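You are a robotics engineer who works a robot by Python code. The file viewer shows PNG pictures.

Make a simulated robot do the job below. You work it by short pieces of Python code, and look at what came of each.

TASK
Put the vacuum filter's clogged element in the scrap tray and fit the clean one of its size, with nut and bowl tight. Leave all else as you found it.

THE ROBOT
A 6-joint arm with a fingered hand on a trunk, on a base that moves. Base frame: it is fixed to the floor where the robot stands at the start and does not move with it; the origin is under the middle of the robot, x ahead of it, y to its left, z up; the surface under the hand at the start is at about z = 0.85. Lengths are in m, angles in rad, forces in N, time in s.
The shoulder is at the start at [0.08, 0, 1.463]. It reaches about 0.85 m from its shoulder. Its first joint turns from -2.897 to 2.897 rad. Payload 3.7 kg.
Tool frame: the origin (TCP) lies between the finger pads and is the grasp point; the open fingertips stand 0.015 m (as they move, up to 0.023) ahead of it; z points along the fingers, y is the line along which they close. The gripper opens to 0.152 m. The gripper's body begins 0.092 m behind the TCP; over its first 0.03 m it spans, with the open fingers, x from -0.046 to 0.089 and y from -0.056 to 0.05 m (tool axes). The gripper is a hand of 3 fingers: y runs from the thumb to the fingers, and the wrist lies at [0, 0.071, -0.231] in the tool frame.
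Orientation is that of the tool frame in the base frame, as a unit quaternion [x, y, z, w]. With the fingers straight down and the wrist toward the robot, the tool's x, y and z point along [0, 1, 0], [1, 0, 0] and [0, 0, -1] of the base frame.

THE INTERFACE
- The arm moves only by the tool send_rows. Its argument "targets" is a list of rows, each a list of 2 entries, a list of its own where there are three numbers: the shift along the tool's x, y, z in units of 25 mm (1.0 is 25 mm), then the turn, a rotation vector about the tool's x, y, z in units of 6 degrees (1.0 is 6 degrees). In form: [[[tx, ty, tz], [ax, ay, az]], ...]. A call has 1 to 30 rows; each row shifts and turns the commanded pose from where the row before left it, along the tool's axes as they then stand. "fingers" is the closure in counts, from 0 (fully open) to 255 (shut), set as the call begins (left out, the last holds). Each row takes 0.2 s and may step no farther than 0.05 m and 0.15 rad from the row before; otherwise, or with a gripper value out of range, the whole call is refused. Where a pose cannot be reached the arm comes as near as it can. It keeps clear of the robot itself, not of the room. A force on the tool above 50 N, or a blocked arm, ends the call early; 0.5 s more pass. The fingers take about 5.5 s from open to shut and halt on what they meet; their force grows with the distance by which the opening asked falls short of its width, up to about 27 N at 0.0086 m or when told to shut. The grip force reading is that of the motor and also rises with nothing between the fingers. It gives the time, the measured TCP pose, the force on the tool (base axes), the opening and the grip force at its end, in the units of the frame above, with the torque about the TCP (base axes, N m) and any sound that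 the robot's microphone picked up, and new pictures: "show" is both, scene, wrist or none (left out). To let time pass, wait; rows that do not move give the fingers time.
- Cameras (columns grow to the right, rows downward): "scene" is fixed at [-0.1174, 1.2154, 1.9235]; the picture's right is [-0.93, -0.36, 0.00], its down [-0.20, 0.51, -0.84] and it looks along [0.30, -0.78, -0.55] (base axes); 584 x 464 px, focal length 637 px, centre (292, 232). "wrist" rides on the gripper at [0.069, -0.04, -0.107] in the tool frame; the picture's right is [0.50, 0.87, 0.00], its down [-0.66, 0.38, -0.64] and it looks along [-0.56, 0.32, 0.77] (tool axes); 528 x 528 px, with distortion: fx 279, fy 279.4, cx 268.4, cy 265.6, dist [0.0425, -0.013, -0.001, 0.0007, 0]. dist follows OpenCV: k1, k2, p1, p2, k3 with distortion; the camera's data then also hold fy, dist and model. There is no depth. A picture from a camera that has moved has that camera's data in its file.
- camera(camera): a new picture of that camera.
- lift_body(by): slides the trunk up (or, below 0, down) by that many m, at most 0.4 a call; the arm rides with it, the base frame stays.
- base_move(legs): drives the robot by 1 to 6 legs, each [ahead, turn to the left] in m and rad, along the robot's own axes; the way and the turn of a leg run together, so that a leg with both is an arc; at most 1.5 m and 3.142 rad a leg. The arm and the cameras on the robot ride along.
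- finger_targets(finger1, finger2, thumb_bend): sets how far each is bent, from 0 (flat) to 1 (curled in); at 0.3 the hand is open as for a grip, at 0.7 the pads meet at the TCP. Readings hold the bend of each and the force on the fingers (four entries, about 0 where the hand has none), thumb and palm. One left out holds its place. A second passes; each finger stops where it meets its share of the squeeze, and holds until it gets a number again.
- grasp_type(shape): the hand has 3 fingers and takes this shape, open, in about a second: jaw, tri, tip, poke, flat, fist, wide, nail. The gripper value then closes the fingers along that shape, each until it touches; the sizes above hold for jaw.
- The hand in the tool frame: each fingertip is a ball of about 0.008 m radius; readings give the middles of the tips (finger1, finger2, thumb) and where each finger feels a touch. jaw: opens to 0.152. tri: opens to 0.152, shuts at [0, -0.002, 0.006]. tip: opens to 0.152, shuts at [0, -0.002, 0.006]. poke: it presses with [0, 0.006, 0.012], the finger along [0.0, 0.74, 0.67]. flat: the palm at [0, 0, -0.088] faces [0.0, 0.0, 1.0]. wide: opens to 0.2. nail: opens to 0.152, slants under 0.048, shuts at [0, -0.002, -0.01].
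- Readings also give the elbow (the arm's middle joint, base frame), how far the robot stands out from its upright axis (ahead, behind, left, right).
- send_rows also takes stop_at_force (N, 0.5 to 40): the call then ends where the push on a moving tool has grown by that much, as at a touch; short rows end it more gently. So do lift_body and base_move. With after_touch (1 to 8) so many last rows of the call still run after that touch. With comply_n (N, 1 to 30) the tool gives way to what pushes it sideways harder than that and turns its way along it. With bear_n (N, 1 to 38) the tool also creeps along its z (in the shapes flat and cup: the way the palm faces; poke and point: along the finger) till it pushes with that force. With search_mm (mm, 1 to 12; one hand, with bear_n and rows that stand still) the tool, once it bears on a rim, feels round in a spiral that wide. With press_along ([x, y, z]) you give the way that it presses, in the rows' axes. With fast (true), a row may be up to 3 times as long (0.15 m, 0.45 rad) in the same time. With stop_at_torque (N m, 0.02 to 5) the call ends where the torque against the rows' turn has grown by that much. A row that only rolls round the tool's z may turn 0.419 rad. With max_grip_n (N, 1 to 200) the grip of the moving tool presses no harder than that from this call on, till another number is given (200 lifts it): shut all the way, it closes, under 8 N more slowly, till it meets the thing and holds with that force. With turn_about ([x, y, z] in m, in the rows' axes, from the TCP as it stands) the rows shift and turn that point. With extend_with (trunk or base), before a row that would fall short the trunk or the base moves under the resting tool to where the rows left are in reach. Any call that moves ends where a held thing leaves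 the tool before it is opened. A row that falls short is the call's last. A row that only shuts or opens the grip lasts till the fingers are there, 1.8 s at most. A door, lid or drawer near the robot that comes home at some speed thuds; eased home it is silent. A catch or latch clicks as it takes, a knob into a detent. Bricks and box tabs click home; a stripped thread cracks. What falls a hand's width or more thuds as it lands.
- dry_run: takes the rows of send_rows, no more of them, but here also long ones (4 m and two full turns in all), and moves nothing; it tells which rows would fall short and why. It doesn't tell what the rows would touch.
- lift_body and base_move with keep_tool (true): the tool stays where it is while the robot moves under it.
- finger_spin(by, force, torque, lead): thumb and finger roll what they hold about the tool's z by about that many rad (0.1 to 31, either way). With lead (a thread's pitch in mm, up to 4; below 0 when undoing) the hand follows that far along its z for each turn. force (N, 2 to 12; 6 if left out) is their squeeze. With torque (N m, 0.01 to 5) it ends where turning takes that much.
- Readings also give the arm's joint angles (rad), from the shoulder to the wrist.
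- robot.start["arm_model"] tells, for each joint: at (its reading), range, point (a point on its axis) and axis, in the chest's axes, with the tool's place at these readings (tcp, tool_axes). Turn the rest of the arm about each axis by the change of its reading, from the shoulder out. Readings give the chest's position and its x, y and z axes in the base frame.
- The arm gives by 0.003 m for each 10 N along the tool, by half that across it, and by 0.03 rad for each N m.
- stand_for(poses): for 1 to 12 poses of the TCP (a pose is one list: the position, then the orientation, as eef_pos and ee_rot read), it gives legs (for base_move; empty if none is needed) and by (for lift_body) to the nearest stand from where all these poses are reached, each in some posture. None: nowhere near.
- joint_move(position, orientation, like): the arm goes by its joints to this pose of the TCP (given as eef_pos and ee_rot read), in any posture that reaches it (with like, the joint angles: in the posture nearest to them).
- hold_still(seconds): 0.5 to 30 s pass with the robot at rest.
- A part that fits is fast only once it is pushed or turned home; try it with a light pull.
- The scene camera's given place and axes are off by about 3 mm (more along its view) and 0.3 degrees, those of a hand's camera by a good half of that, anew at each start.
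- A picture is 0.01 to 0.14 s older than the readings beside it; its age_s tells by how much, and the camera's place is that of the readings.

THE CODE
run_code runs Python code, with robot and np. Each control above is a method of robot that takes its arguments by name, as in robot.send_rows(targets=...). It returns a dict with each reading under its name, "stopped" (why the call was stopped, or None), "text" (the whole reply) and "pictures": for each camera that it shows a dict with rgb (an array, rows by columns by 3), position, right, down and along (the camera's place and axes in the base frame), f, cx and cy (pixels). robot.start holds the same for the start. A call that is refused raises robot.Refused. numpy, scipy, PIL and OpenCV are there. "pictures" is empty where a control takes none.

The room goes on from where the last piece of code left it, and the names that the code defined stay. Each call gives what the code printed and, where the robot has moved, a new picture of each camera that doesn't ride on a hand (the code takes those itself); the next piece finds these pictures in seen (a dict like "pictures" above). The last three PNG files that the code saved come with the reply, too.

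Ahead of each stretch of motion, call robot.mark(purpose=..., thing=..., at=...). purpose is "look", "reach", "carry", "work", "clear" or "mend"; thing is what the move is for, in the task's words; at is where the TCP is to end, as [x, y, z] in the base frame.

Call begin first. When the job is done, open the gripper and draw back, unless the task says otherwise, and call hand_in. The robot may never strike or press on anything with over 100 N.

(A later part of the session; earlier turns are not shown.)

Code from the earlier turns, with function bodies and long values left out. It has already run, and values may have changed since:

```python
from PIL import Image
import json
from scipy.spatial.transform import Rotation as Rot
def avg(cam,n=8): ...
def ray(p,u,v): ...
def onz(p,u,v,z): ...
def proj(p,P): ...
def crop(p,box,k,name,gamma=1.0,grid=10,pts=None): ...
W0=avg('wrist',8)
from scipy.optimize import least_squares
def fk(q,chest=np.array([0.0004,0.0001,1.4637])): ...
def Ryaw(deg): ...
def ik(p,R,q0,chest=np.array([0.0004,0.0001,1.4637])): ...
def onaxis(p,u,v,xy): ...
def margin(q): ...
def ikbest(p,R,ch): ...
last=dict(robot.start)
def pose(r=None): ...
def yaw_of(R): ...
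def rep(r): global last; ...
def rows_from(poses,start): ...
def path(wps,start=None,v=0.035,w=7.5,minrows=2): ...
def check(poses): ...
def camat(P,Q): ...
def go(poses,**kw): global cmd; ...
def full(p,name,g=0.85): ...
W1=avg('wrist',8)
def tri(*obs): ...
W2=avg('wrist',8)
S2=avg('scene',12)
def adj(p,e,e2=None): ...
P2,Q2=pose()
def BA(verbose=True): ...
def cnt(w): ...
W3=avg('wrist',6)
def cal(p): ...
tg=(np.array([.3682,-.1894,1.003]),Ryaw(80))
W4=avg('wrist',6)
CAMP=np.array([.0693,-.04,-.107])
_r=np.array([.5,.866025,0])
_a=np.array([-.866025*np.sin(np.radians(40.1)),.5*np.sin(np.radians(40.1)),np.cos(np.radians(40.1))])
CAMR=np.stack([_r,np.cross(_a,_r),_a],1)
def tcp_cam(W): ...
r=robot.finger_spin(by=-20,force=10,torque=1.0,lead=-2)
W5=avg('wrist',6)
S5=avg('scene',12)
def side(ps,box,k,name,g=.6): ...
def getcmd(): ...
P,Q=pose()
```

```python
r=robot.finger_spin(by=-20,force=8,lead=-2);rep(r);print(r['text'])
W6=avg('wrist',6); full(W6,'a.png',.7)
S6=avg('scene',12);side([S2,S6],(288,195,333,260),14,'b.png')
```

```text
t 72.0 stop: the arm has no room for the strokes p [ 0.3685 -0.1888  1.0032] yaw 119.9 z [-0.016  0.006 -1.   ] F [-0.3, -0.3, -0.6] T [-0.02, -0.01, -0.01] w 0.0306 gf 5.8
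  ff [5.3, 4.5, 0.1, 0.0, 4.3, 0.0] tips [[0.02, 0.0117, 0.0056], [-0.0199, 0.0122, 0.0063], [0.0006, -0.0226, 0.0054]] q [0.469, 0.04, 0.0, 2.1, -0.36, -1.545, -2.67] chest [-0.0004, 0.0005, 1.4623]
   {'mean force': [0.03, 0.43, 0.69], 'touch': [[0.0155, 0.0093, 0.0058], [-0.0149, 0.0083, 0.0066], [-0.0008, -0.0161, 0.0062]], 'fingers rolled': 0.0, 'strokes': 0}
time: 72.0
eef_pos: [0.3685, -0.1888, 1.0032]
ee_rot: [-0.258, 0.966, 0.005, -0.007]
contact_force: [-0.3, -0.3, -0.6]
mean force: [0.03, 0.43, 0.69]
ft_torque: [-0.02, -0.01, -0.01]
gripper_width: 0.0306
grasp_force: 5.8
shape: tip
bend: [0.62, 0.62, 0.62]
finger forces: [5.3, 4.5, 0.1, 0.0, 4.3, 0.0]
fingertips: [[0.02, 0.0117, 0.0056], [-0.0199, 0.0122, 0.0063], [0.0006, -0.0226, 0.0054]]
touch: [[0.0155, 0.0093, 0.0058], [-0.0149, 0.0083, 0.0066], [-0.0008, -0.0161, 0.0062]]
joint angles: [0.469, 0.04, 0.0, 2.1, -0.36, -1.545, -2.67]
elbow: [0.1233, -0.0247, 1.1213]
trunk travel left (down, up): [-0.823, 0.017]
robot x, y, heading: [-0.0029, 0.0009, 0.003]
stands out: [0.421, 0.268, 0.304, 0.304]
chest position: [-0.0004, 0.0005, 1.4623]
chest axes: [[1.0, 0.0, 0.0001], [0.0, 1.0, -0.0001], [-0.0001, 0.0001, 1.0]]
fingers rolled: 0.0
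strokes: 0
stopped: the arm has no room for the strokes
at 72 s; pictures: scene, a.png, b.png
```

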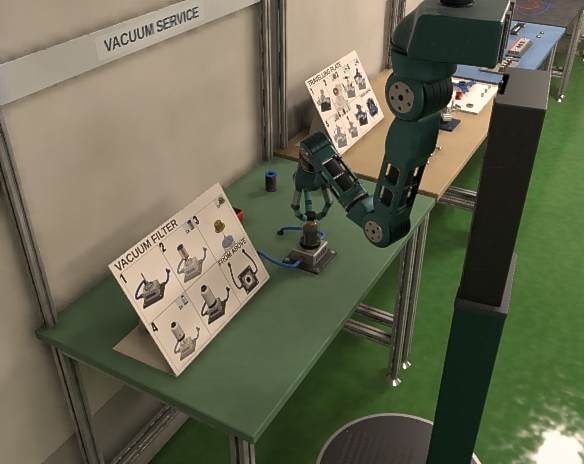

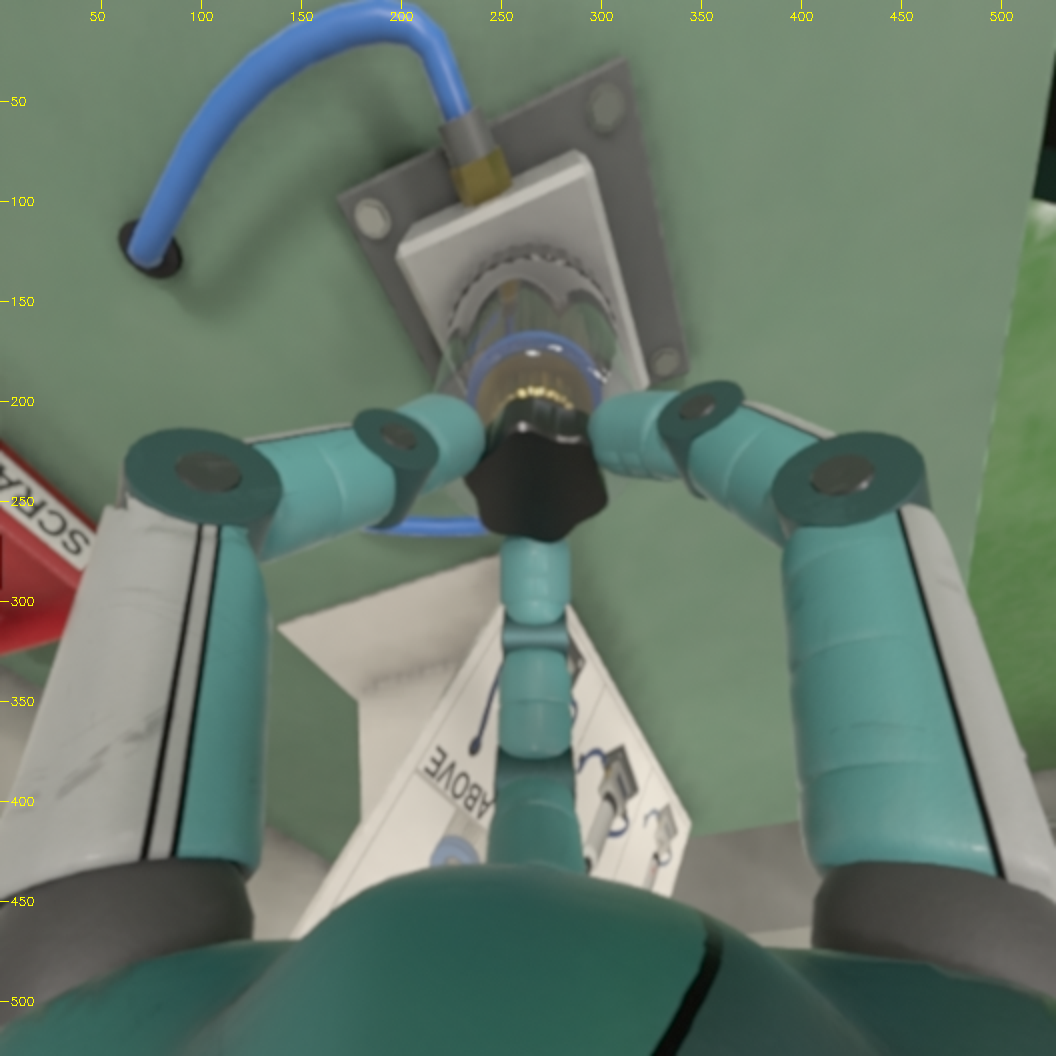

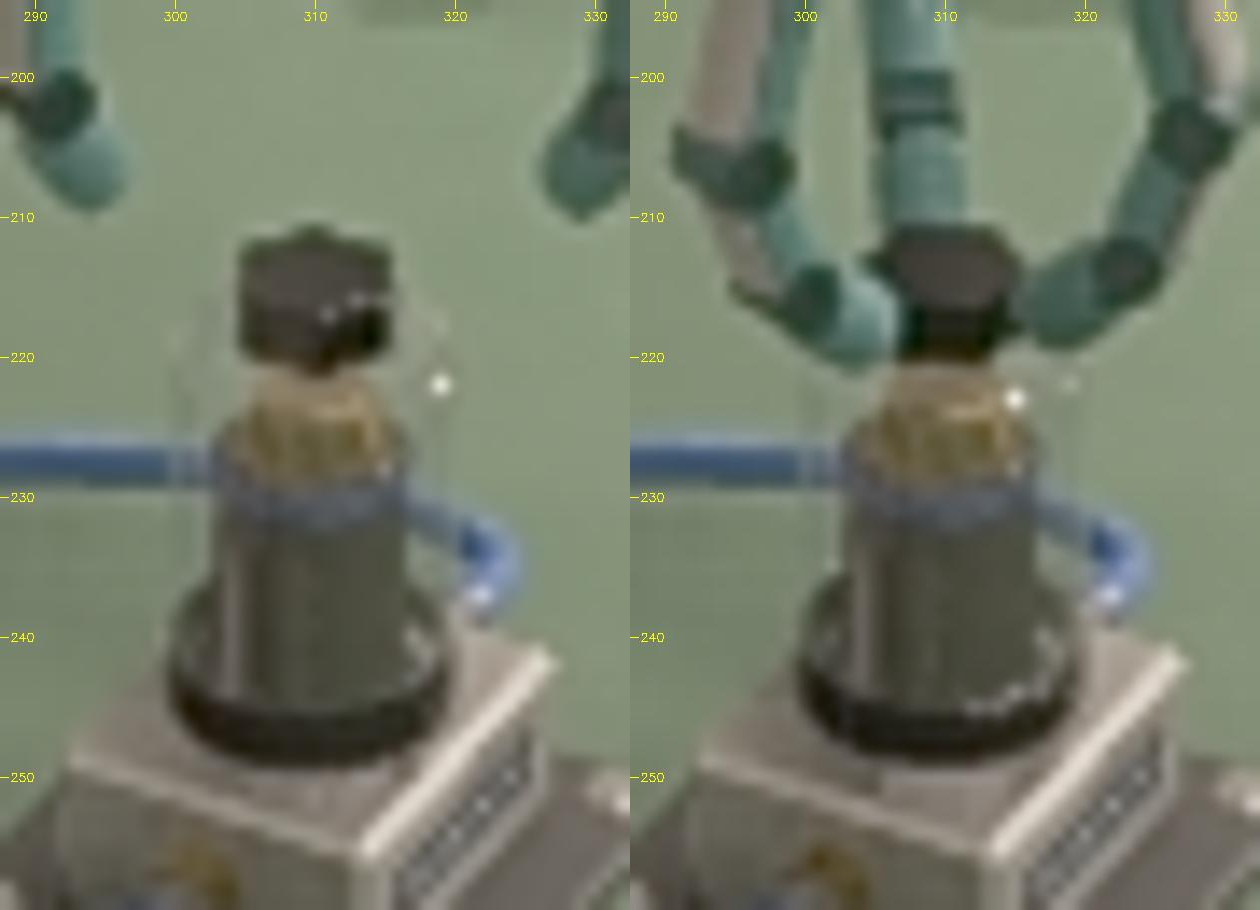

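```python
import re
_rng=np.random.default_rng(0)
def getcmd(n=14):
    D=[]
    for i in range(n):
        t=_rng.normal(size=3); t*=_rng.uniform(.2,.5)/np.linalg.norm(t); a=Rot.random(random_state=int(_rng.integers(1e6))).as_rotvec()
        tx=robot.dry_run(targets=[[list(map(float,t/.025)),list(map(float,np.degrees(a)/6))]])['text']
        m=re.search(r'base frame\): (\[\[.*?\]\])',tx)
        if m: D.append((t,Rot.from_rotvec(a).as_matrix(),np.array(json.loads(m.group(1)))))
    P,Q=pose()
    def f(x):
        R=Rot.from_rotvec(x[3:6]).as_matrix()@Q;T=x[6:].reshape(3,3)
        return np.concatenate([((T@A.T+t)@R.T+P+x[:3]-Y).ravel() for t,A,Y in D])
    s=least_squares(f,np.r_[np.zeros(6),np.ravel(last['fingertips'])])
    R=Rot.from_rotvec(s.x[3:6]).as_matrix()@Q
    print('cmd',len(D),(P+s.x[:3]).round(4),R[:,2].round(4),round(yaw_of(R),2),'rms',s.fun.std().round(5),'tips',s.x[6:].reshape(3,3).round(4).tolist())
    return P+s.x[:3],R
cmd=getcmd()
for z in (1.004,1.01):
  for y in (72,74,76,78,134,136,138):
    print(z,y,robot.dry_run(targets=rows_from(path([[.369,-.19,z,y]],cmd),cmd))['text'].split('\n')[0][:150])
```

```text
cmd 14 [ 0.3693 -0.1903  1.0037] [-0.0152  0.0062 -0.9999] 120.18 rms 0.00028 tips [[0.0201, 0.0121, 0.006], [-0.0199, 0.012, 0.006], [0.0, -0.023, 0.0061]]
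1.004 72 every row is in reach
1.004 74 every row is in reach
1.004 76 every row is in reach
1.004 78 every row is in reach
1.004 134 every row is in reach
1.004 136 every row is in reach
1.004 138 every row is in reach
1.01 72 every row is in reach
1.01 74 every row is in reach
1.01 76 every row is in reach
1.01 78 every row is in reach
1.01 134 every row is in reach
1.01 136 every row is in reach
1.01 138 every row is in reach
at 72 s; pictures: scene
```

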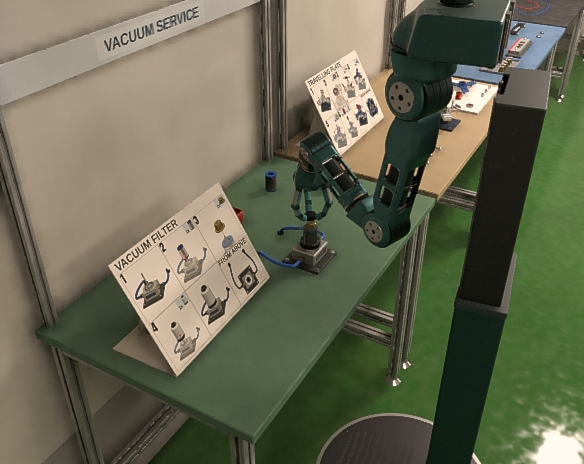

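```python
AXIS=np.array([.369,-.1895])
def short(r,tag=''):
    global last
    last=r;p,R=pose(r)
    print(tag,'t',r['time'],r['stopped'],p,'yaw %.1f'%yaw_of(R),'F',r.get('mean force',r['contact_force']),'T',r['ft_torque'],'w',r['gripper_width'],'ff',[r['finger forces'][i] for i in (0,1,4)],{k:r[k] for k in r if 'sound' in k or 'hear' in k})
def goq(poses,tag='',**kw):
    global cmd
    r=robot.send_rows(targets=rows_from(poses,cmd),**kw); short(r,tag)
    cmd=poses[-1] if not (r['stopped'] or 'bear_n' in kw or 'comply_n' in kw) else getcmd()
    return r
def lin(P,y,n):
    p,R=cmd;y0=yaw_of(R);y0+=360*round((y-y0)/360)
    return [(p+(np.array(P)-p)*(i+1)/n,Ryaw(y0+(y-y0)*(i+1)/n)) for i in range(n)]
robot.mark(purpose='work',thing='bowl of the vacuum filter',at=[*AXIS,1.008])
r=goq(lin([*AXIS,1.004],135,2),'turn',fingers=255,max_grip_n=14)
def back(y,wopen,z=None):
    goq([cmd],'open',fingers=cnt(wopen))
    P=cmd[0].copy()
    y0=yaw_of(cmd[1])
    ps=lin(P,y+np.sign(y0-y)*7,4)
    if z is not None: P[2]=z
    P[:2]=AXIS
    goq(ps+[(P,Ryaw(y))],'back')
back(75,.042,1.0035)
goq([cmd],'shut',fingers=255)
ps=lin([*AXIS,1.0055],135,8)
r=goq(ps+ps[-1:]*2,'turn');print(r['text'])
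W6=avg('wrist',6); crop(W6,(205,105,335,285),6,'a.png',.6)
```

```text
turn t 72.7 None [ 0.3683 -0.1887  1.0032] yaw 134.9 F [-1.3, 0.5, 0.0] T [0.02, 0.0, -0.02] w 0.0304 ff [9.4, 8.0, 7.5] {}
open t 73.8 None [ 0.3685 -0.1889  1.0034] yaw 134.9 F [-0.16, 0.45, -0.08] T [0.01, -0.01, 0.03] w 0.0409 ff [0.0, 0.0, 0.0] {}
back t 75.4 None [ 0.3691 -0.1889  1.0033] yaw 74.9 F [-0.2, 0.6, 0.0] T [0.0, 0.0, -0.01] w 0.0425 ff [0.1, 0.1, 0.0] {}
shut t 76.9 None [ 0.37   -0.1897  1.0033] yaw 75.1 F [-0.07, 0.24, 0.33] T [-0.02, 0.01, 0.02] w 0.0311 ff [13.0, 11.9, 11.9] {}
turn t 79.0 None [ 0.368  -0.1882  1.0043] yaw 134.8 F [-1.29, 1.04, -3.85] T [0.02, 0.0, -0.05] w 0.0311 ff [12.6, 11.6, 11.7] {}
time: 79.0
eef_pos: [0.368, -0.1882, 1.0043]
ee_rot: [-0.381, 0.925, 0.0, 0.0]
contact_force: [-0.6, 0.1, -3.9]
mean force: [-1.29, 1.04, -3.85]
ft_torque: [0.02, 0.0, -0.05]
gripper_width: 0.0311
grasp_force: 13.9
shape: tip
bend: [0.62, 0.63, 0.62]
finger forces: [12.6, 11.6, 0.0, 0.0, 11.7, 0.0]
fingertips: [[0.0207, 0.0113, 0.0056], [-0.0189, 0.0113, 0.006], [0.0001, -0.0217, 0.0048]]
touch: [[0.0147, 0.0087, 0.0063], [-0.0147, 0.0086, 0.0062], [-0.0001, -0.0169, 0.0053]]
joint angles: [0.525, 0.007, 0.0, 2.138, -0.169, -1.464, -2.92]
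elbow: [0.1106, -0.0204, 1.1215]
joints allow a turn about the tool's z of: [1.222, 0.0]
trunk travel left (down, up): [-0.823, 0.017]
robot x, y, heading: [-0.0029, 0.0009, 0.003]
stands out: [0.424, 0.268, 0.304, 0.304]
chest position: [0.0, 0.0001, 1.4623]
chest axes: [[1.0, 0.0, -0.0002], [0.0, 1.0, 0.0002], [0.0002, -0.0002, 1.0]]
at 79 s; pictures: scene, a.png
```

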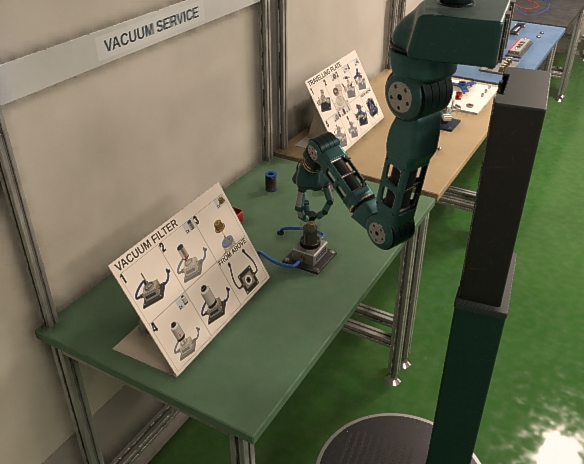

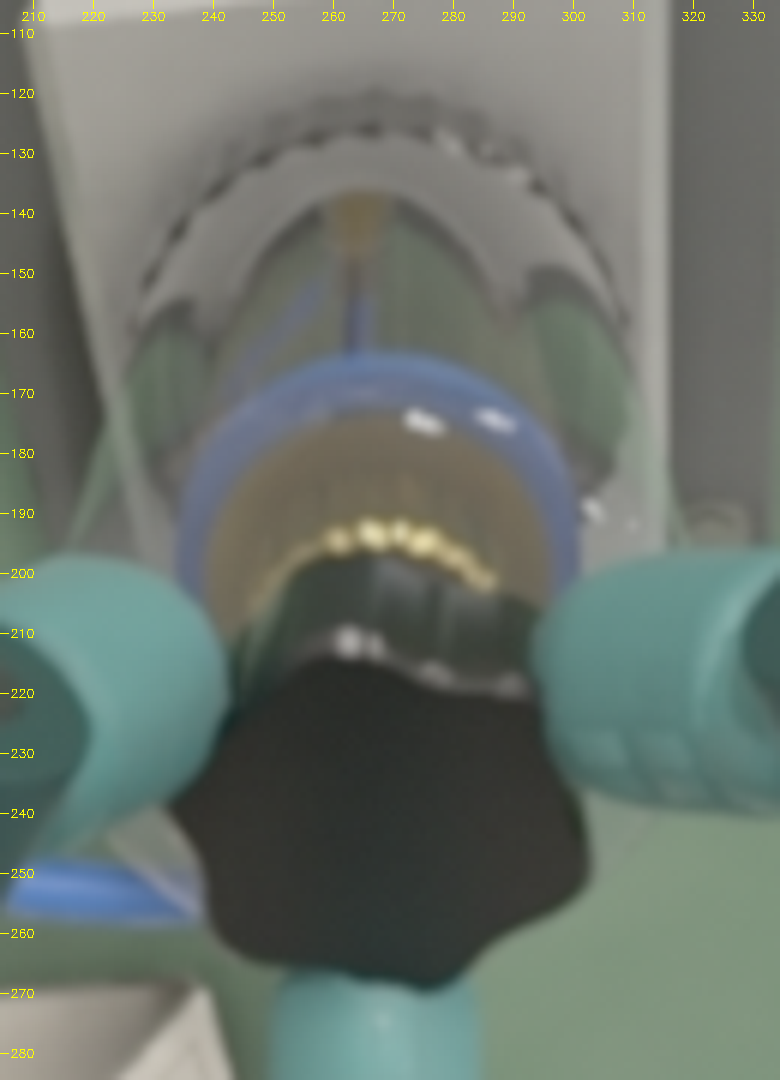

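```python
zg=1.0035; bowl_deg=355; hist=[W6]
for i in range(7):
    zg+=.0003
    back(75,.041,zg)
    goq([cmd],'shut',fingers=255)
    ps=lin([*AXIS,zg+.002],135,8)
    r=goq(ps+ps[-1:]*2,'TURN');bowl_deg+=60
    hist.append(avg('wrist',1))
    if r['stopped'] or r['mean force'][2]>-1.9: break
print(bowl_deg,zg)
side([hist[0],hist[-1]],(205,105,335,285),5,'a.png')
S6=avg('scene',12);side([S2,S6],(288,195,333,260),14,'b.png')
```

```text
open t 80.6 None [ 0.3682 -0.1883  1.0044] yaw 134.8 F [-0.46, 0.23, -0.24] T [0.02, -0.01, -0.04] w 0.039 ff [0.2, 0.0, 0.1] {}
back t 82.0 None [ 0.3695 -0.1901  1.0037] yaw 75.1 F [0.2, -0.2, 0.4] T [0.03, 0.0, 0.01] w 0.0413 ff [0.1, 0.0, 0.1] {}
shut t 83.3 None [ 0.3677 -0.1905  1.0042] yaw 75.1 F [0.07, -0.07, 0.63] T [0.02, -0.02, -0.01] w 0.0327 ff [7.5, 5.0, 6.0] {}
TURN t 85.9 None [ 0.3673 -0.1892  1.0043] yaw 135.2 F [-0.53, 0.51, -2.91] T [0.03, 0.02, -0.03] w 0.0331 ff [11.8, 9.6, 9.6] {}
open t 87.4 None [ 0.368  -0.1896  1.0065] yaw 135.3 F [-0.09, 0.02, -1.78] T [0.03, 0.02, 0.03] w 0.0397 ff [0.0, 0.0, 0.0] {}
back t 88.9 None [ 0.3699 -0.1889  1.0039] yaw 74.7 F [-0.2, 0.8, 0.3] T [0.02, -0.01, 0.01] w 0.0413 ff [0.1, 0.0, 0.1] {}
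shut t 90.2 None [ 0.3696 -0.1895  1.0036] yaw 74.8 F [-0.3, 0.42, 0.7] T [0.03, 0.04, -0.01] w 0.0313 ff [13.3, 11.9, 12.4] {}
TURN t 92.3 None [ 0.3677 -0.1884  1.0044] yaw 134.8 F [-0.79, 3.32, -3.34] T [-0.02, 0.0, -0.07] w 0.0311 ff [12.4, 12.5, 11.1] {}
open t 93.9 None [ 0.3679 -0.1885  1.0045] yaw 134.7 F [-0.4, 0.59, 0.18] T [-0.01, 0.0, 0.0] w 0.0388 ff [0.3, 0.0, 0.0] {}
back t 95.4 None [ 0.3685 -0.1895  1.0047] yaw 74.8 F [0.4, 0.1, -0.7] T [0.0, 0.04, 0.0] w 0.0416 ff [0.0, 0.0, 0.0] {}
shut t 96.5 None [ 0.3688 -0.1894  1.0044] yaw 75.1 F [-0.24, 0.29, 0.43] T [0.01, -0.01, -0.03] w 0.0304 ff [8.7, 7.6, 7.5] {}
TURN t 98.6 None [ 0.3676 -0.1894  1.0053] yaw 134.9 F [-1.47, 1.19, -3.0] T [-0.04, 0.04, -0.04] w 0.0304 ff [12.7, 11.1, 11.2] {}
open t 99.9 None [ 0.3696 -0.1901  1.0064] yaw 134.9 F [-0.71, 0.21, -1.85] T [-0.01, 0.03, -0.02] w 0.0418 ff [0.0, 0.1, 0.1] {}
back t 101.5 None [ 0.3691 -0.1884  1.0063] yaw 74.8 F [0.2, -0.8, -1.0] T [0.04, 0.0, 0.0] w 0.0406 ff [0.0, 0.0, 0.1] {}
shut t 102.9 None [ 0.3694 -0.1889  1.0048] yaw 74.8 F [-0.12, -0.02, 0.07] T [0.03, -0.01, -0.01] w 0.0316 ff [8.7, 7.4, 8.7] {}
TURN t 105.0 None [ 0.3687 -0.1887  1.0047] yaw 135.3 F [-1.53, 2.31, -2.79] T [0.04, 0.03, -0.02] w 0.0311 ff [12.9, 11.0, 11.2] {}
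open t 106.3 None [ 0.369  -0.1908  1.0073] yaw 134.9 F [-0.94, 1.16, -1.71] T [0.02, -0.02, 0.01] w 0.0412 ff [0.0, 0.0, 0.0] {}
back t 107.7 None [ 0.3686 -0.189   1.0062] yaw 74.8 F [0.0, -0.9, -0.2] T [0.01, 0.0, -0.02] w 0.0424 ff [0.0, 0.0, 0.0] {}
shut t 109.0 None [ 0.369  -0.19    1.0054] yaw 75.2 F [0.02, -0.08, 0.16] T [0.0, -0.04, -0.02] w 0.0322 ff [8.1, 8.3, 7.6] {}
TURN t 111.4 None [ 0.3706 -0.1895  1.0058] yaw 135.1 F [-0.83, 2.63, -2.42] T [0.02, 0.0, -0.02] w 0.0315 ff [11.3, 11.2, 10.4] {}
open t 112.6 None [ 0.3704 -0.1901  1.0079] yaw 135.0 F [-0.49, 1.15, -1.74] T [-0.01, -0.01, 0.0] w 0.0415 ff [0.0, 0.0, 0.0] {}
back t 114.0 None [ 0.3709 -0.1901  1.0051] yaw 74.9 F [-0.2, -0.6, -1.1] T [0.0, -0.01, 0.0] w 0.0421 ff [0.0, 0.1, 0.1] {}
shut t 115.5 None [ 0.3707 -0.1902  1.005 ] yaw 74.9 F [0.16, -0.18, 0.11] T [0.0, 0.01, 0.0] w 0.0305 ff [7.9, 7.5, 9.0] {}
TURN t 117.6 None [ 0.3686 -0.1892  1.0061] yaw 135.0 F [-1.0, 0.84, -4.26] T [0.04, 0.02, -0.06] w 0.0304 ff [11.2, 10.5, 11.6] {}
open t 119.4 None [ 0.3687 -0.1894  1.0061] yaw 134.9 F [-0.37, 0.42, -0.55] T [0.01, 0.01, 0.0] w 0.0407 ff [0.0, 0.0, 0.0] {}
back t 120.9 None [ 0.3679 -0.1905  1.0076] yaw 74.7 F [0.1, 0.1, -0.4] T [-0.03, -0.01, -0.02] w 0.041 ff [0.1, 0.0, 0.1] {}
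shut t 122.1 None [ 0.3677 -0.1904  1.0072] yaw 74.8 F [0.22, -0.14, 0.28] T [0.0, 0.03, -0.02] w 0.0305 ff [8.6, 8.4, 8.8] {}
TURN t 124.6 None [ 0.3699 -0.1896  1.0066] yaw 134.8 F [-0.25, 0.36, -2.46] T [-0.03, -0.03, -0.05] w 0.0304 ff [10.6, 10.0, 10.8] {}
775 1.0055999999999998
at 125 s; pictures: scene, a.png, b.png
```

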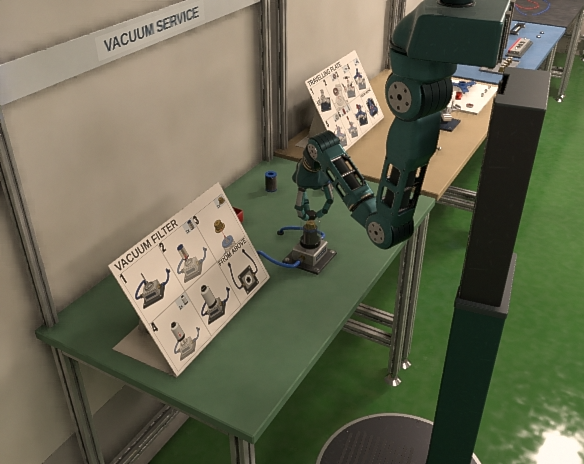

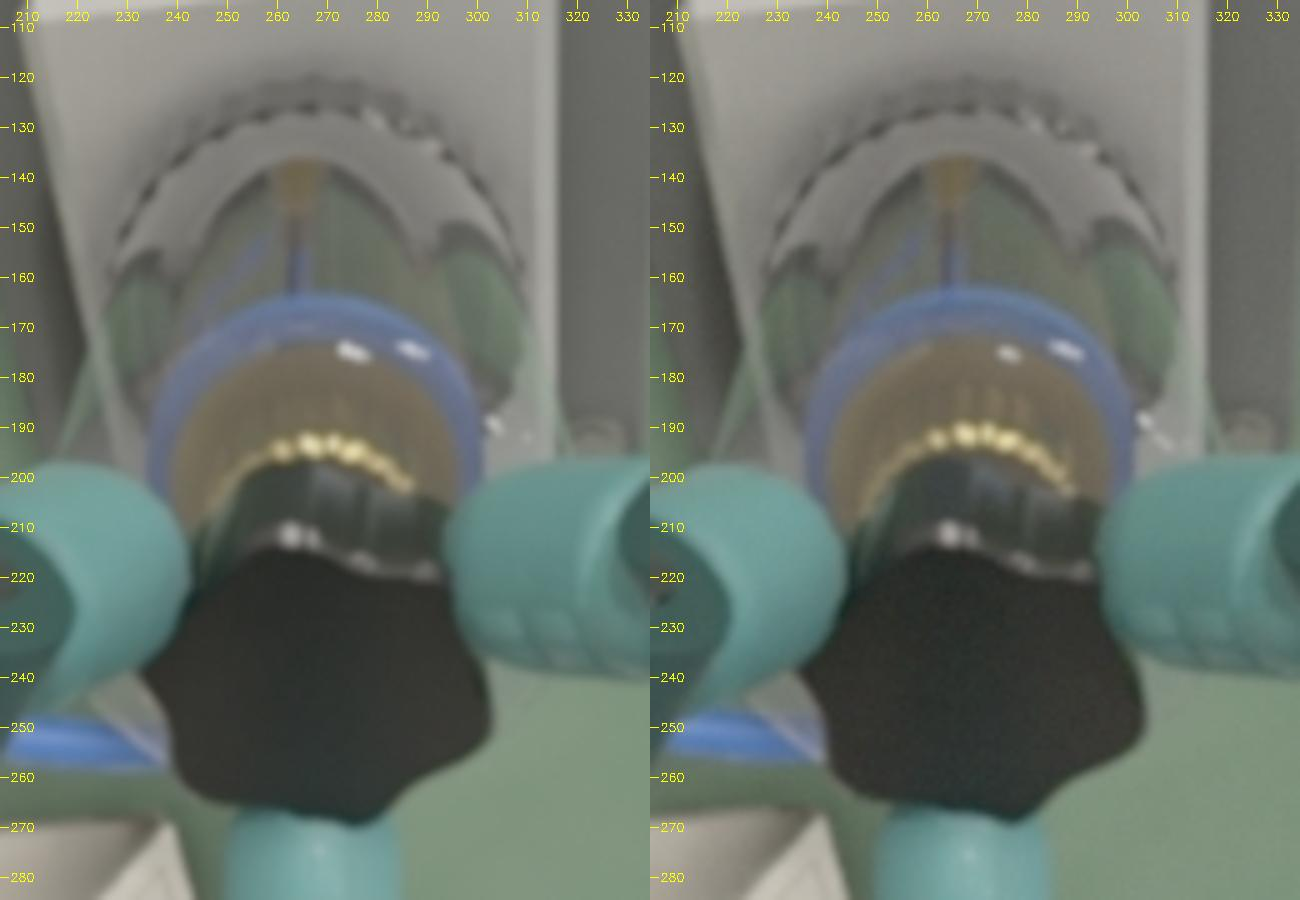

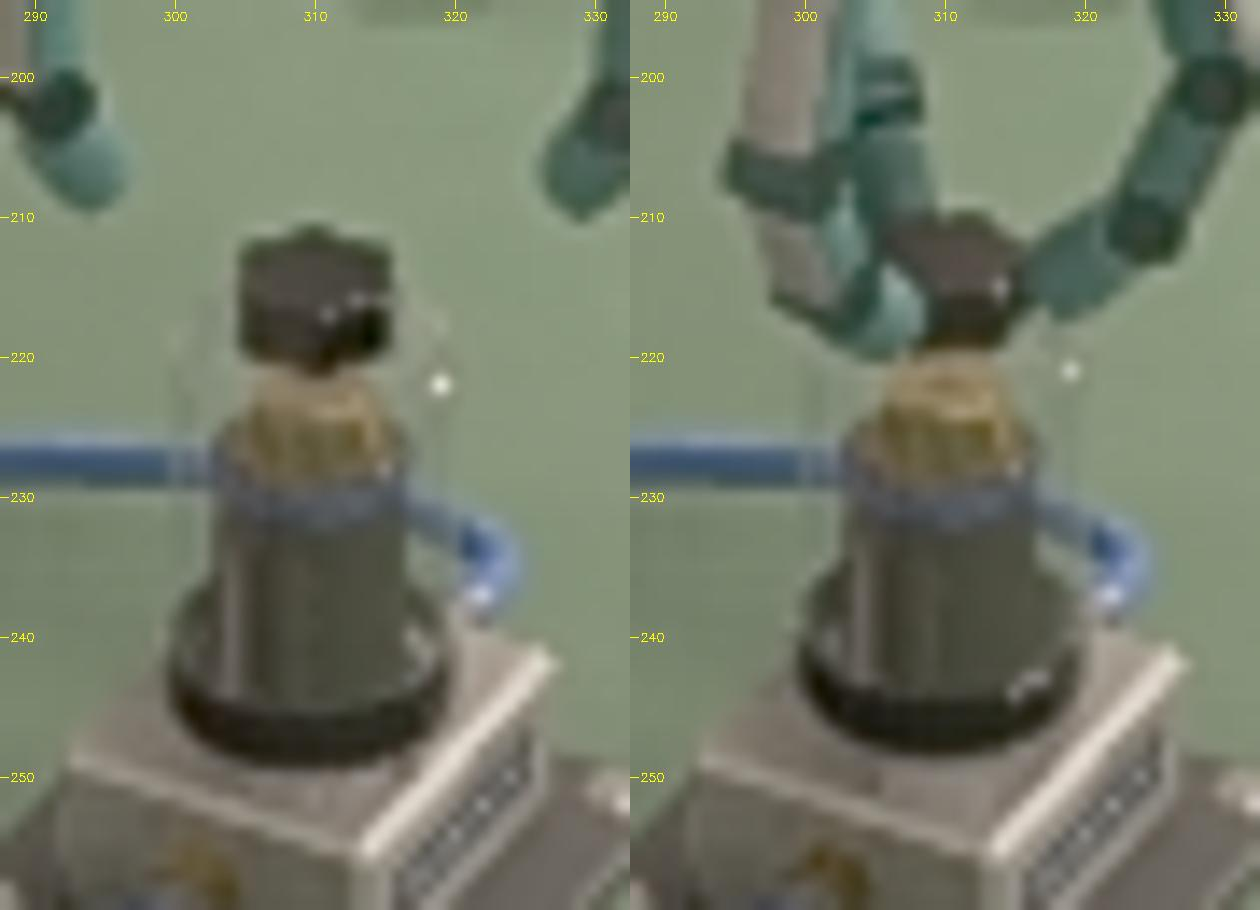

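```python
for i in range(7):
    zg+=.0003
    back(75,.041,zg)
    goq([cmd],'shut',fingers=255)
    ps=lin([*AXIS,zg+.0026],135,8)
    r=goq(ps+ps[-1:]*2,'TURN');bowl_deg+=60
    hist.append(avg('wrist',1))
    if r['stopped'] or r['mean force'][2]>-2.2: break
print(bowl_deg,zg)
side([hist[0],hist[-1]],(205,105,335,285),5,'a.png')
S6=avg('scene',12);side([S2,S6],(288,195,333,260),14,'b.png')
```

```text
open t 125.8 None [ 0.3692 -0.1903  1.0084] yaw 134.8 F [-0.24, 0.39, -2.08] T [-0.01, 0.01, 0.01] w 0.0397 ff [0.0, 0.0, 0.1] {}
back t 127.2 None [ 0.3685 -0.1893  1.0074] yaw 74.7 F [0.1, -1.3, 0.1] T [0.05, -0.02, -0.01] w 0.0403 ff [0.1, 0.1, 0.1] {}
shut t 128.3 None [ 0.3693 -0.1901  1.0065] yaw 74.9 F [-0.12, 0.09, 0.43] T [-0.03, 0.03, -0.05] w 0.0309 ff [11.9, 11.1, 13.3] {}
TURN t 130.4 None [ 0.3681 -0.1894  1.007 ] yaw 135.2 F [-0.73, 1.11, -3.11] T [-0.05, -0.07, -0.07] w 0.0297 ff [11.6, 11.3, 13.2] {}
open t 131.7 None [ 0.3685 -0.19    1.0093] yaw 135.0 F [-0.41, 0.59, -2.16] T [-0.02, 0.0, -0.01] w 0.04 ff [0.0, 0.0, 0.0] {}
back t 133.1 None [ 0.3699 -0.1893  1.0077] yaw 75.1 F [0.1, 0.4, 1.1] T [0.0, 0.02, -0.03] w 0.0406 ff [0.5, 0.3, 0.0] {}
shut t 134.4 None [ 0.3695 -0.1889  1.0072] yaw 75.1 F [0.24, 0.08, 0.34] T [0.01, 0.0, -0.03] w 0.0307 ff [11.7, 12.7, 12.6] {}
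TURN t 136.9 None [ 0.3688 -0.1883  1.0073] yaw 135.3 F [-1.58, 2.64, -2.37] T [0.02, 0.0, -0.03] w 0.0304 ff [12.0, 12.5, 11.7] {}
open t 138.4 None [ 0.3688 -0.1886  1.0074] yaw 135.3 F [-0.41, 0.62, -0.13] T [-0.03, 0.03, 0.01] w 0.0397 ff [0.1, 0.1, 0.0] {}
back t 139.8 None [ 0.3691 -0.1886  1.0077] yaw 74.8 F [-0.1, -0.6, 0.6] T [0.02, 0.01, 0.02] w 0.0419 ff [0.0, 0.0, 0.0] {}
shut t 141.3 None [ 0.369  -0.1887  1.0073] yaw 75.1 F [0.22, 0.26, 0.03] T [0.0, -0.01, -0.05] w 0.0311 ff [9.4, 9.1, 9.3] {}
TURN t 143.5 None [ 0.3672 -0.1893  1.0065] yaw 135.0 F [-3.25, 1.28, -2.29] T [0.0, -0.01, -0.03] w 0.0307 ff [12.3, 11.3, 11.1] {}
open t 145.2 None [ 0.3673 -0.1894  1.0065] yaw 135.0 F [-0.52, -0.03, -0.18] T [-0.02, 0.01, -0.03] w 0.04 ff [0.0, 0.2, 0.0] {}
back t 146.5 None [ 0.3688 -0.1897  1.0063] yaw 74.9 F [-0.9, -0.6, 0.7] T [0.03, -0.01, -0.01] w 0.041 ff [0.6, 0.0, 0.0] {}
shut t 148.0 None [ 0.3686 -0.1897  1.006 ] yaw 75.2 F [0.41, 0.03, 0.61] T [-0.02, 0.05, -0.03] w 0.0307 ff [9.2, 9.2, 10.1] {}
TURN t 150.5 None [ 0.3689 -0.189   1.0068] yaw 134.9 F [-0.53, 2.13, -2.57] T [0.02, 0.0, -0.02] w 0.0299 ff [12.3, 11.9, 12.7] {}
open t 151.7 None [ 0.3697 -0.1886  1.0094] yaw 134.9 F [-0.37, 1.28, -2.11] T [0.0, 0.0, 0.02] w 0.0397 ff [0.0, 0.0, 0.0] {}
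back t 153.1 None [ 0.3697 -0.1881  1.0075] yaw 75.1 F [-0.3, -0.8, 1.6] T [0.02, 0.03, 0.03] w 0.0408 ff [1.8, 0.0, 0.1] {}
shut t 154.4 None [ 0.3697 -0.1879  1.007 ] yaw 74.9 F [0.03, -0.09, 1.47] T [-0.02, 0.05, 0.0] w 0.0311 ff [9.0, 8.0, 9.8] {}
TURN t 156.9 None [ 0.3696 -0.1877  1.0076] yaw 135.0 F [-1.26, 1.87, -3.81] T [0.01, 0.02, -0.05] w 0.0306 ff [12.4, 11.9, 12.2] {}
open t 158.4 None [ 0.3697 -0.188   1.0077] yaw 135.0 F [-0.22, 0.55, -0.16] T [-0.01, 0.0, 0.0] w 0.0396 ff [0.1, 0.2, 0.1] {}
back t 159.8 None [ 0.3697 -0.1884  1.0076] yaw 74.8 F [0.1, -0.3, 2.1] T [0.07, 0.08, -0.01] w 0.0415 ff [2.0, 0.8, 0.0] {}
shut t 161.0 None [ 0.3696 -0.1884  1.0071] yaw 74.9 F [-0.43, -0.03, 2.51] T [-0.03, 0.04, -0.01] w 0.0312 ff [12.4, 11.7, 12.8] {}
TURN t 163.1 None [ 0.3683 -0.1902  1.0089] yaw 135.2 F [0.04, -0.05, -0.59] T [0.02, -0.01, -0.03] w 0.031 ff [12.1, 12.1, 12.7] {}
1135 1.0073999999999996
at 163 s; pictures: scene, a.png, b.png
```

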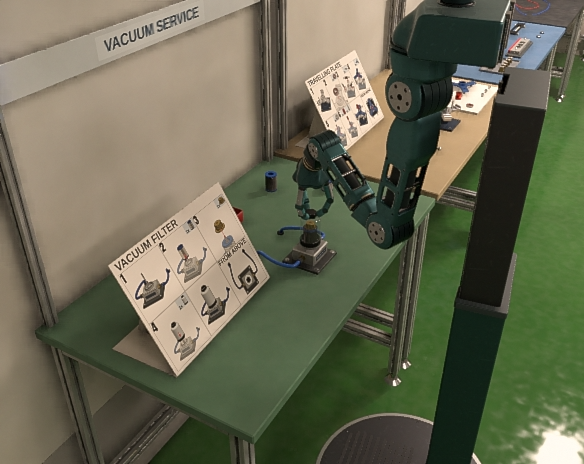

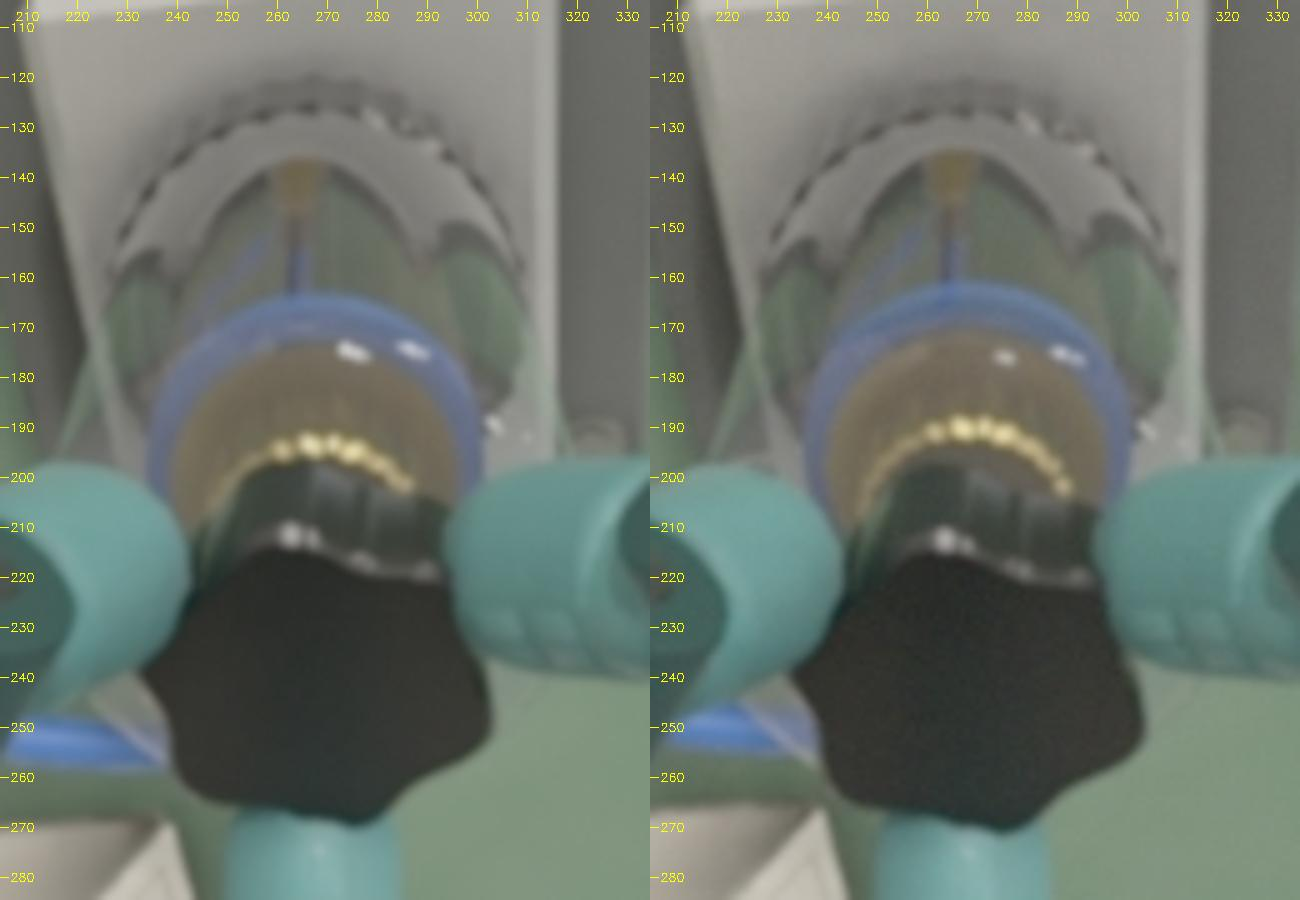

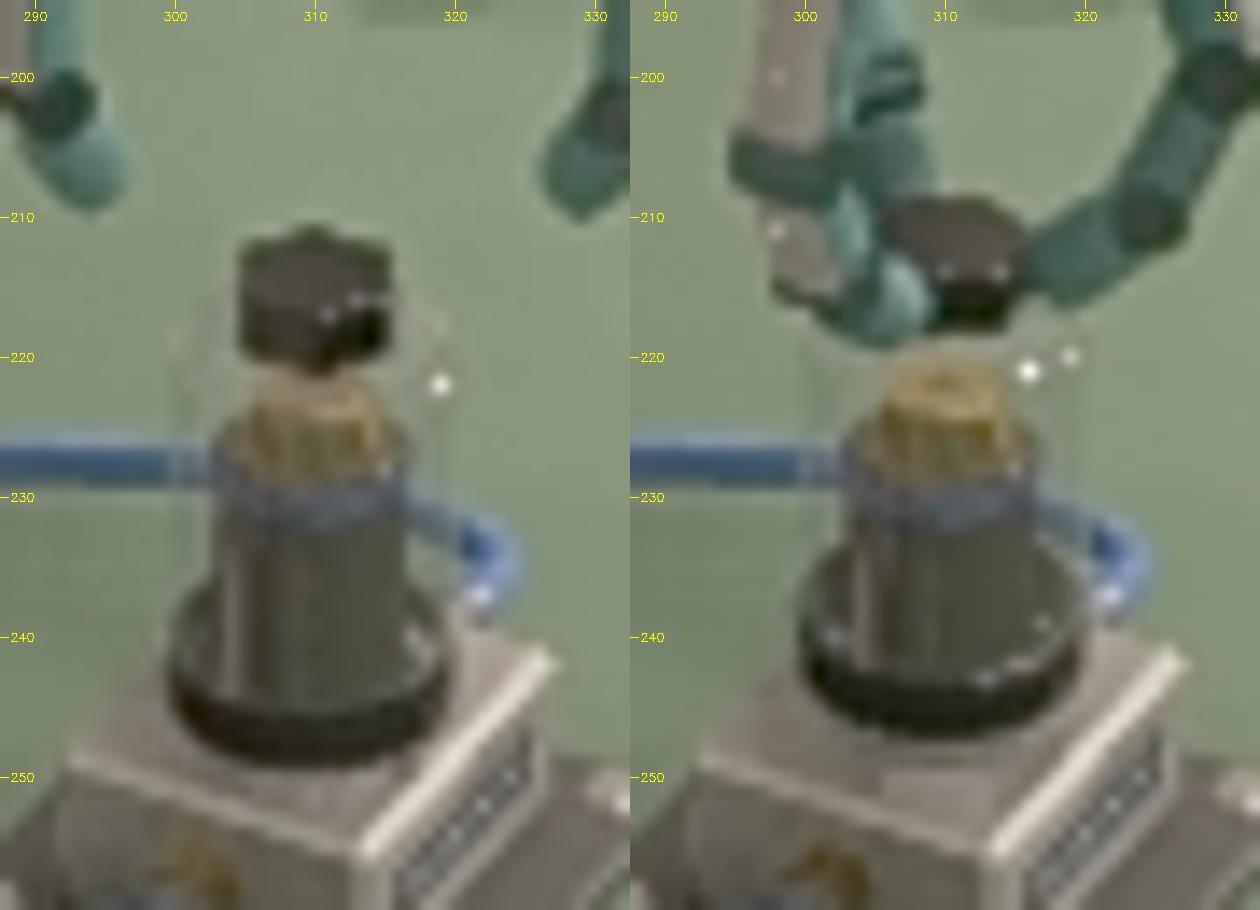

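```python
WB=avg('wrist',6)
BOWL=np.array([.285,-.34])
robot.mark(purpose='carry',thing='bowl',at=[*BOWL,.956])
p1=path([[*AXIS,1.096,122]],cmd,v=.012)
p2=path([[.325,-.27,1.09,108],[.29,-.333,1.03,97],[*BOWL,.966,95]],p1[-1],v=.025)
check(p1[-1:]+p2[::3])
t=robot.dry_run(targets=rows_from(p1+p2,cmd))['text'];print(t,len(p1+p2))
if t.startswith('every'):
    r=go(p1+p2)
    W7=avg('wrist',6); full(W7,'a.png',.7)
    S7=avg('scene',12);crop(S7,(275,165,385,280),9,'b.png',.6)
```

```text
[ 0.369 -0.19   1.096] 122 [ 0.48  0.2   2.32 -0.35 -1.87 -2.82] 0.0
[ 0.364 -0.198  1.096] 121 [ 0.5   0.2   2.31 -0.35 -1.87 -2.82] 0.0
[ 0.332 -0.258  1.092] 110 [ 0.7   0.22  2.26 -0.34 -1.84 -2.82] 0.0
[ 0.3   -0.315  1.061] 100 [ 0.87  0.22  2.11 -0.33 -1.7  -2.77] 0.0
[ 0.286 -0.339  0.995] 95 [ 0.93  0.16  1.91 -0.34 -1.46 -2.67] 0.0
every row is in reach
fingertips at the last pose, as now bent (base frame): [[0.264, -0.33, 0.96], [0.303, -0.327, 0.96], [0.287, -0.362, 0.96]] 21
t 167.8 stop: None p [ 0.2848 -0.341   0.9657] yaw 95.0 z [-0.     0.006 -1.   ] F [-0.5, -1.0, -0.7] T [0.02, -0.03, -0.01] w 0.0308 gf 14.0
  ff [13.0, 11.7, 0.1, 0.0, 12.5, 0.0] tips [[0.0197, 0.0118, 0.0057], [-0.019, 0.0105, 0.0048], [-0.0004, -0.0214, 0.0056]] q [0.941, 0.136, 0.0, 1.826, -0.344, -1.356, -2.628] chest [-0.0002, 0.0002, 1.4623]
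   {'touch': [[0.0159, 0.0088, 0.0065], [-0.0145, 0.0083, 0.0065], [0.0004, -0.0167, 0.0061]], "joints allow a turn about the tool's z of": [1.222, -0.349]}
at 168 s; pictures: scene, a.png, b.png
```

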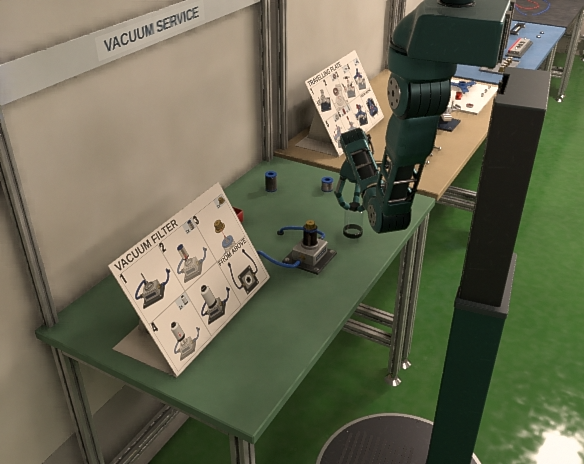

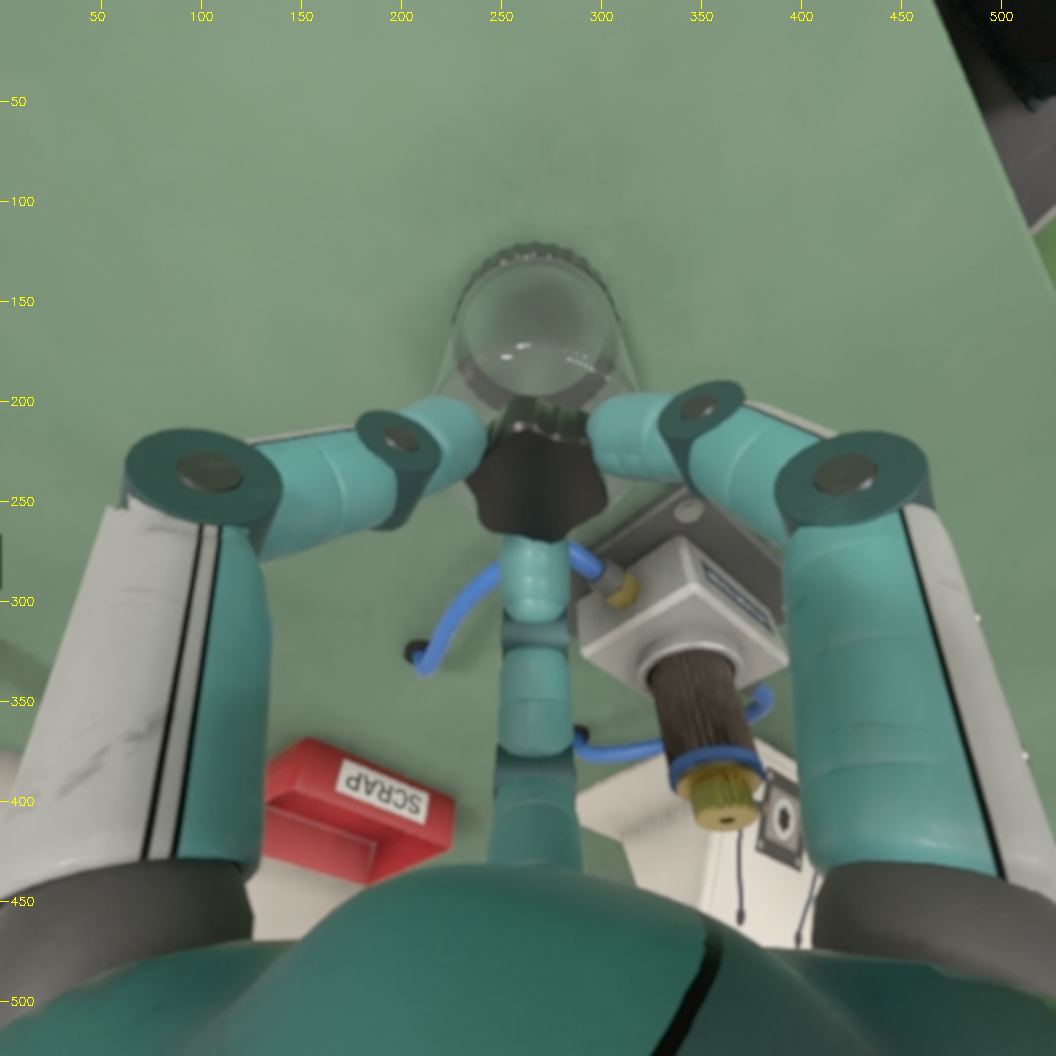

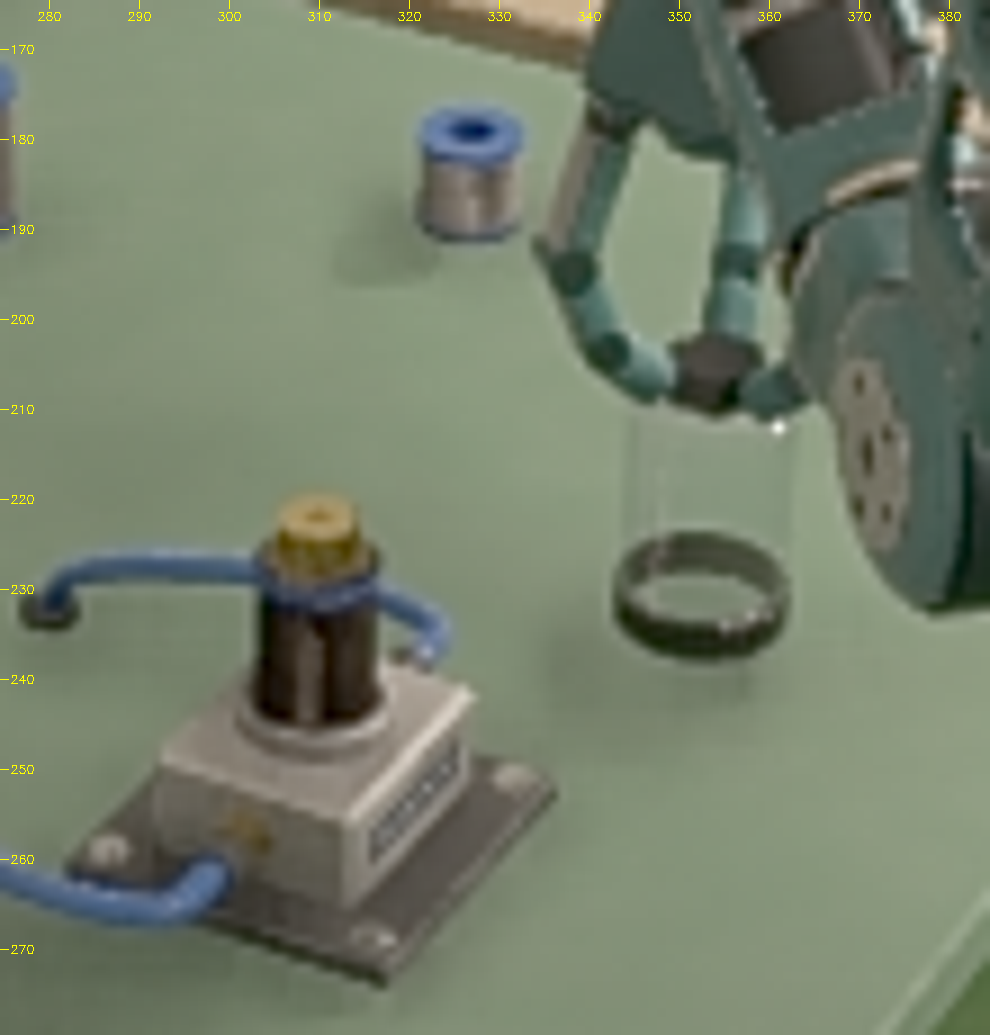

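```python
r=goq(lin([*BOWL,.949],95,9),'down',stop_at_force=2.5)
W8=avg('wrist',6)
crop(W7,(300,300,400,425),9,'a.png',.6)
crop(S7,(290,210,330,255),22,'b.png',.6,grid=5)
crop(W7,(120,355,240,450),8,'c.png',.6)
```

```text
down t 170.0 stopped in row 9: the force on the tool changed by as much as was asked; the commanded pose now lies on the row's line, as far along as the tool got [ 0.286  -0.3393  0.9538] yaw 95.0 F [0.2, 0.6, 0.1] T [0.01, 0.01, 0.02] w 0.031 ff [13.1, 11.8, 12.7] {}
cmd 14 [ 0.285  -0.34    0.9534] [ 1.e-04 -4.e-04 -1.e+00] 95.01 rms 0.00026 tips [[0.0199, 0.012, 0.006], [-0.0191, 0.011, 0.0049], [0.0, -0.022, 0.0049]]
at 170 s; pictures: scene, a.png, b.png, c.png
```

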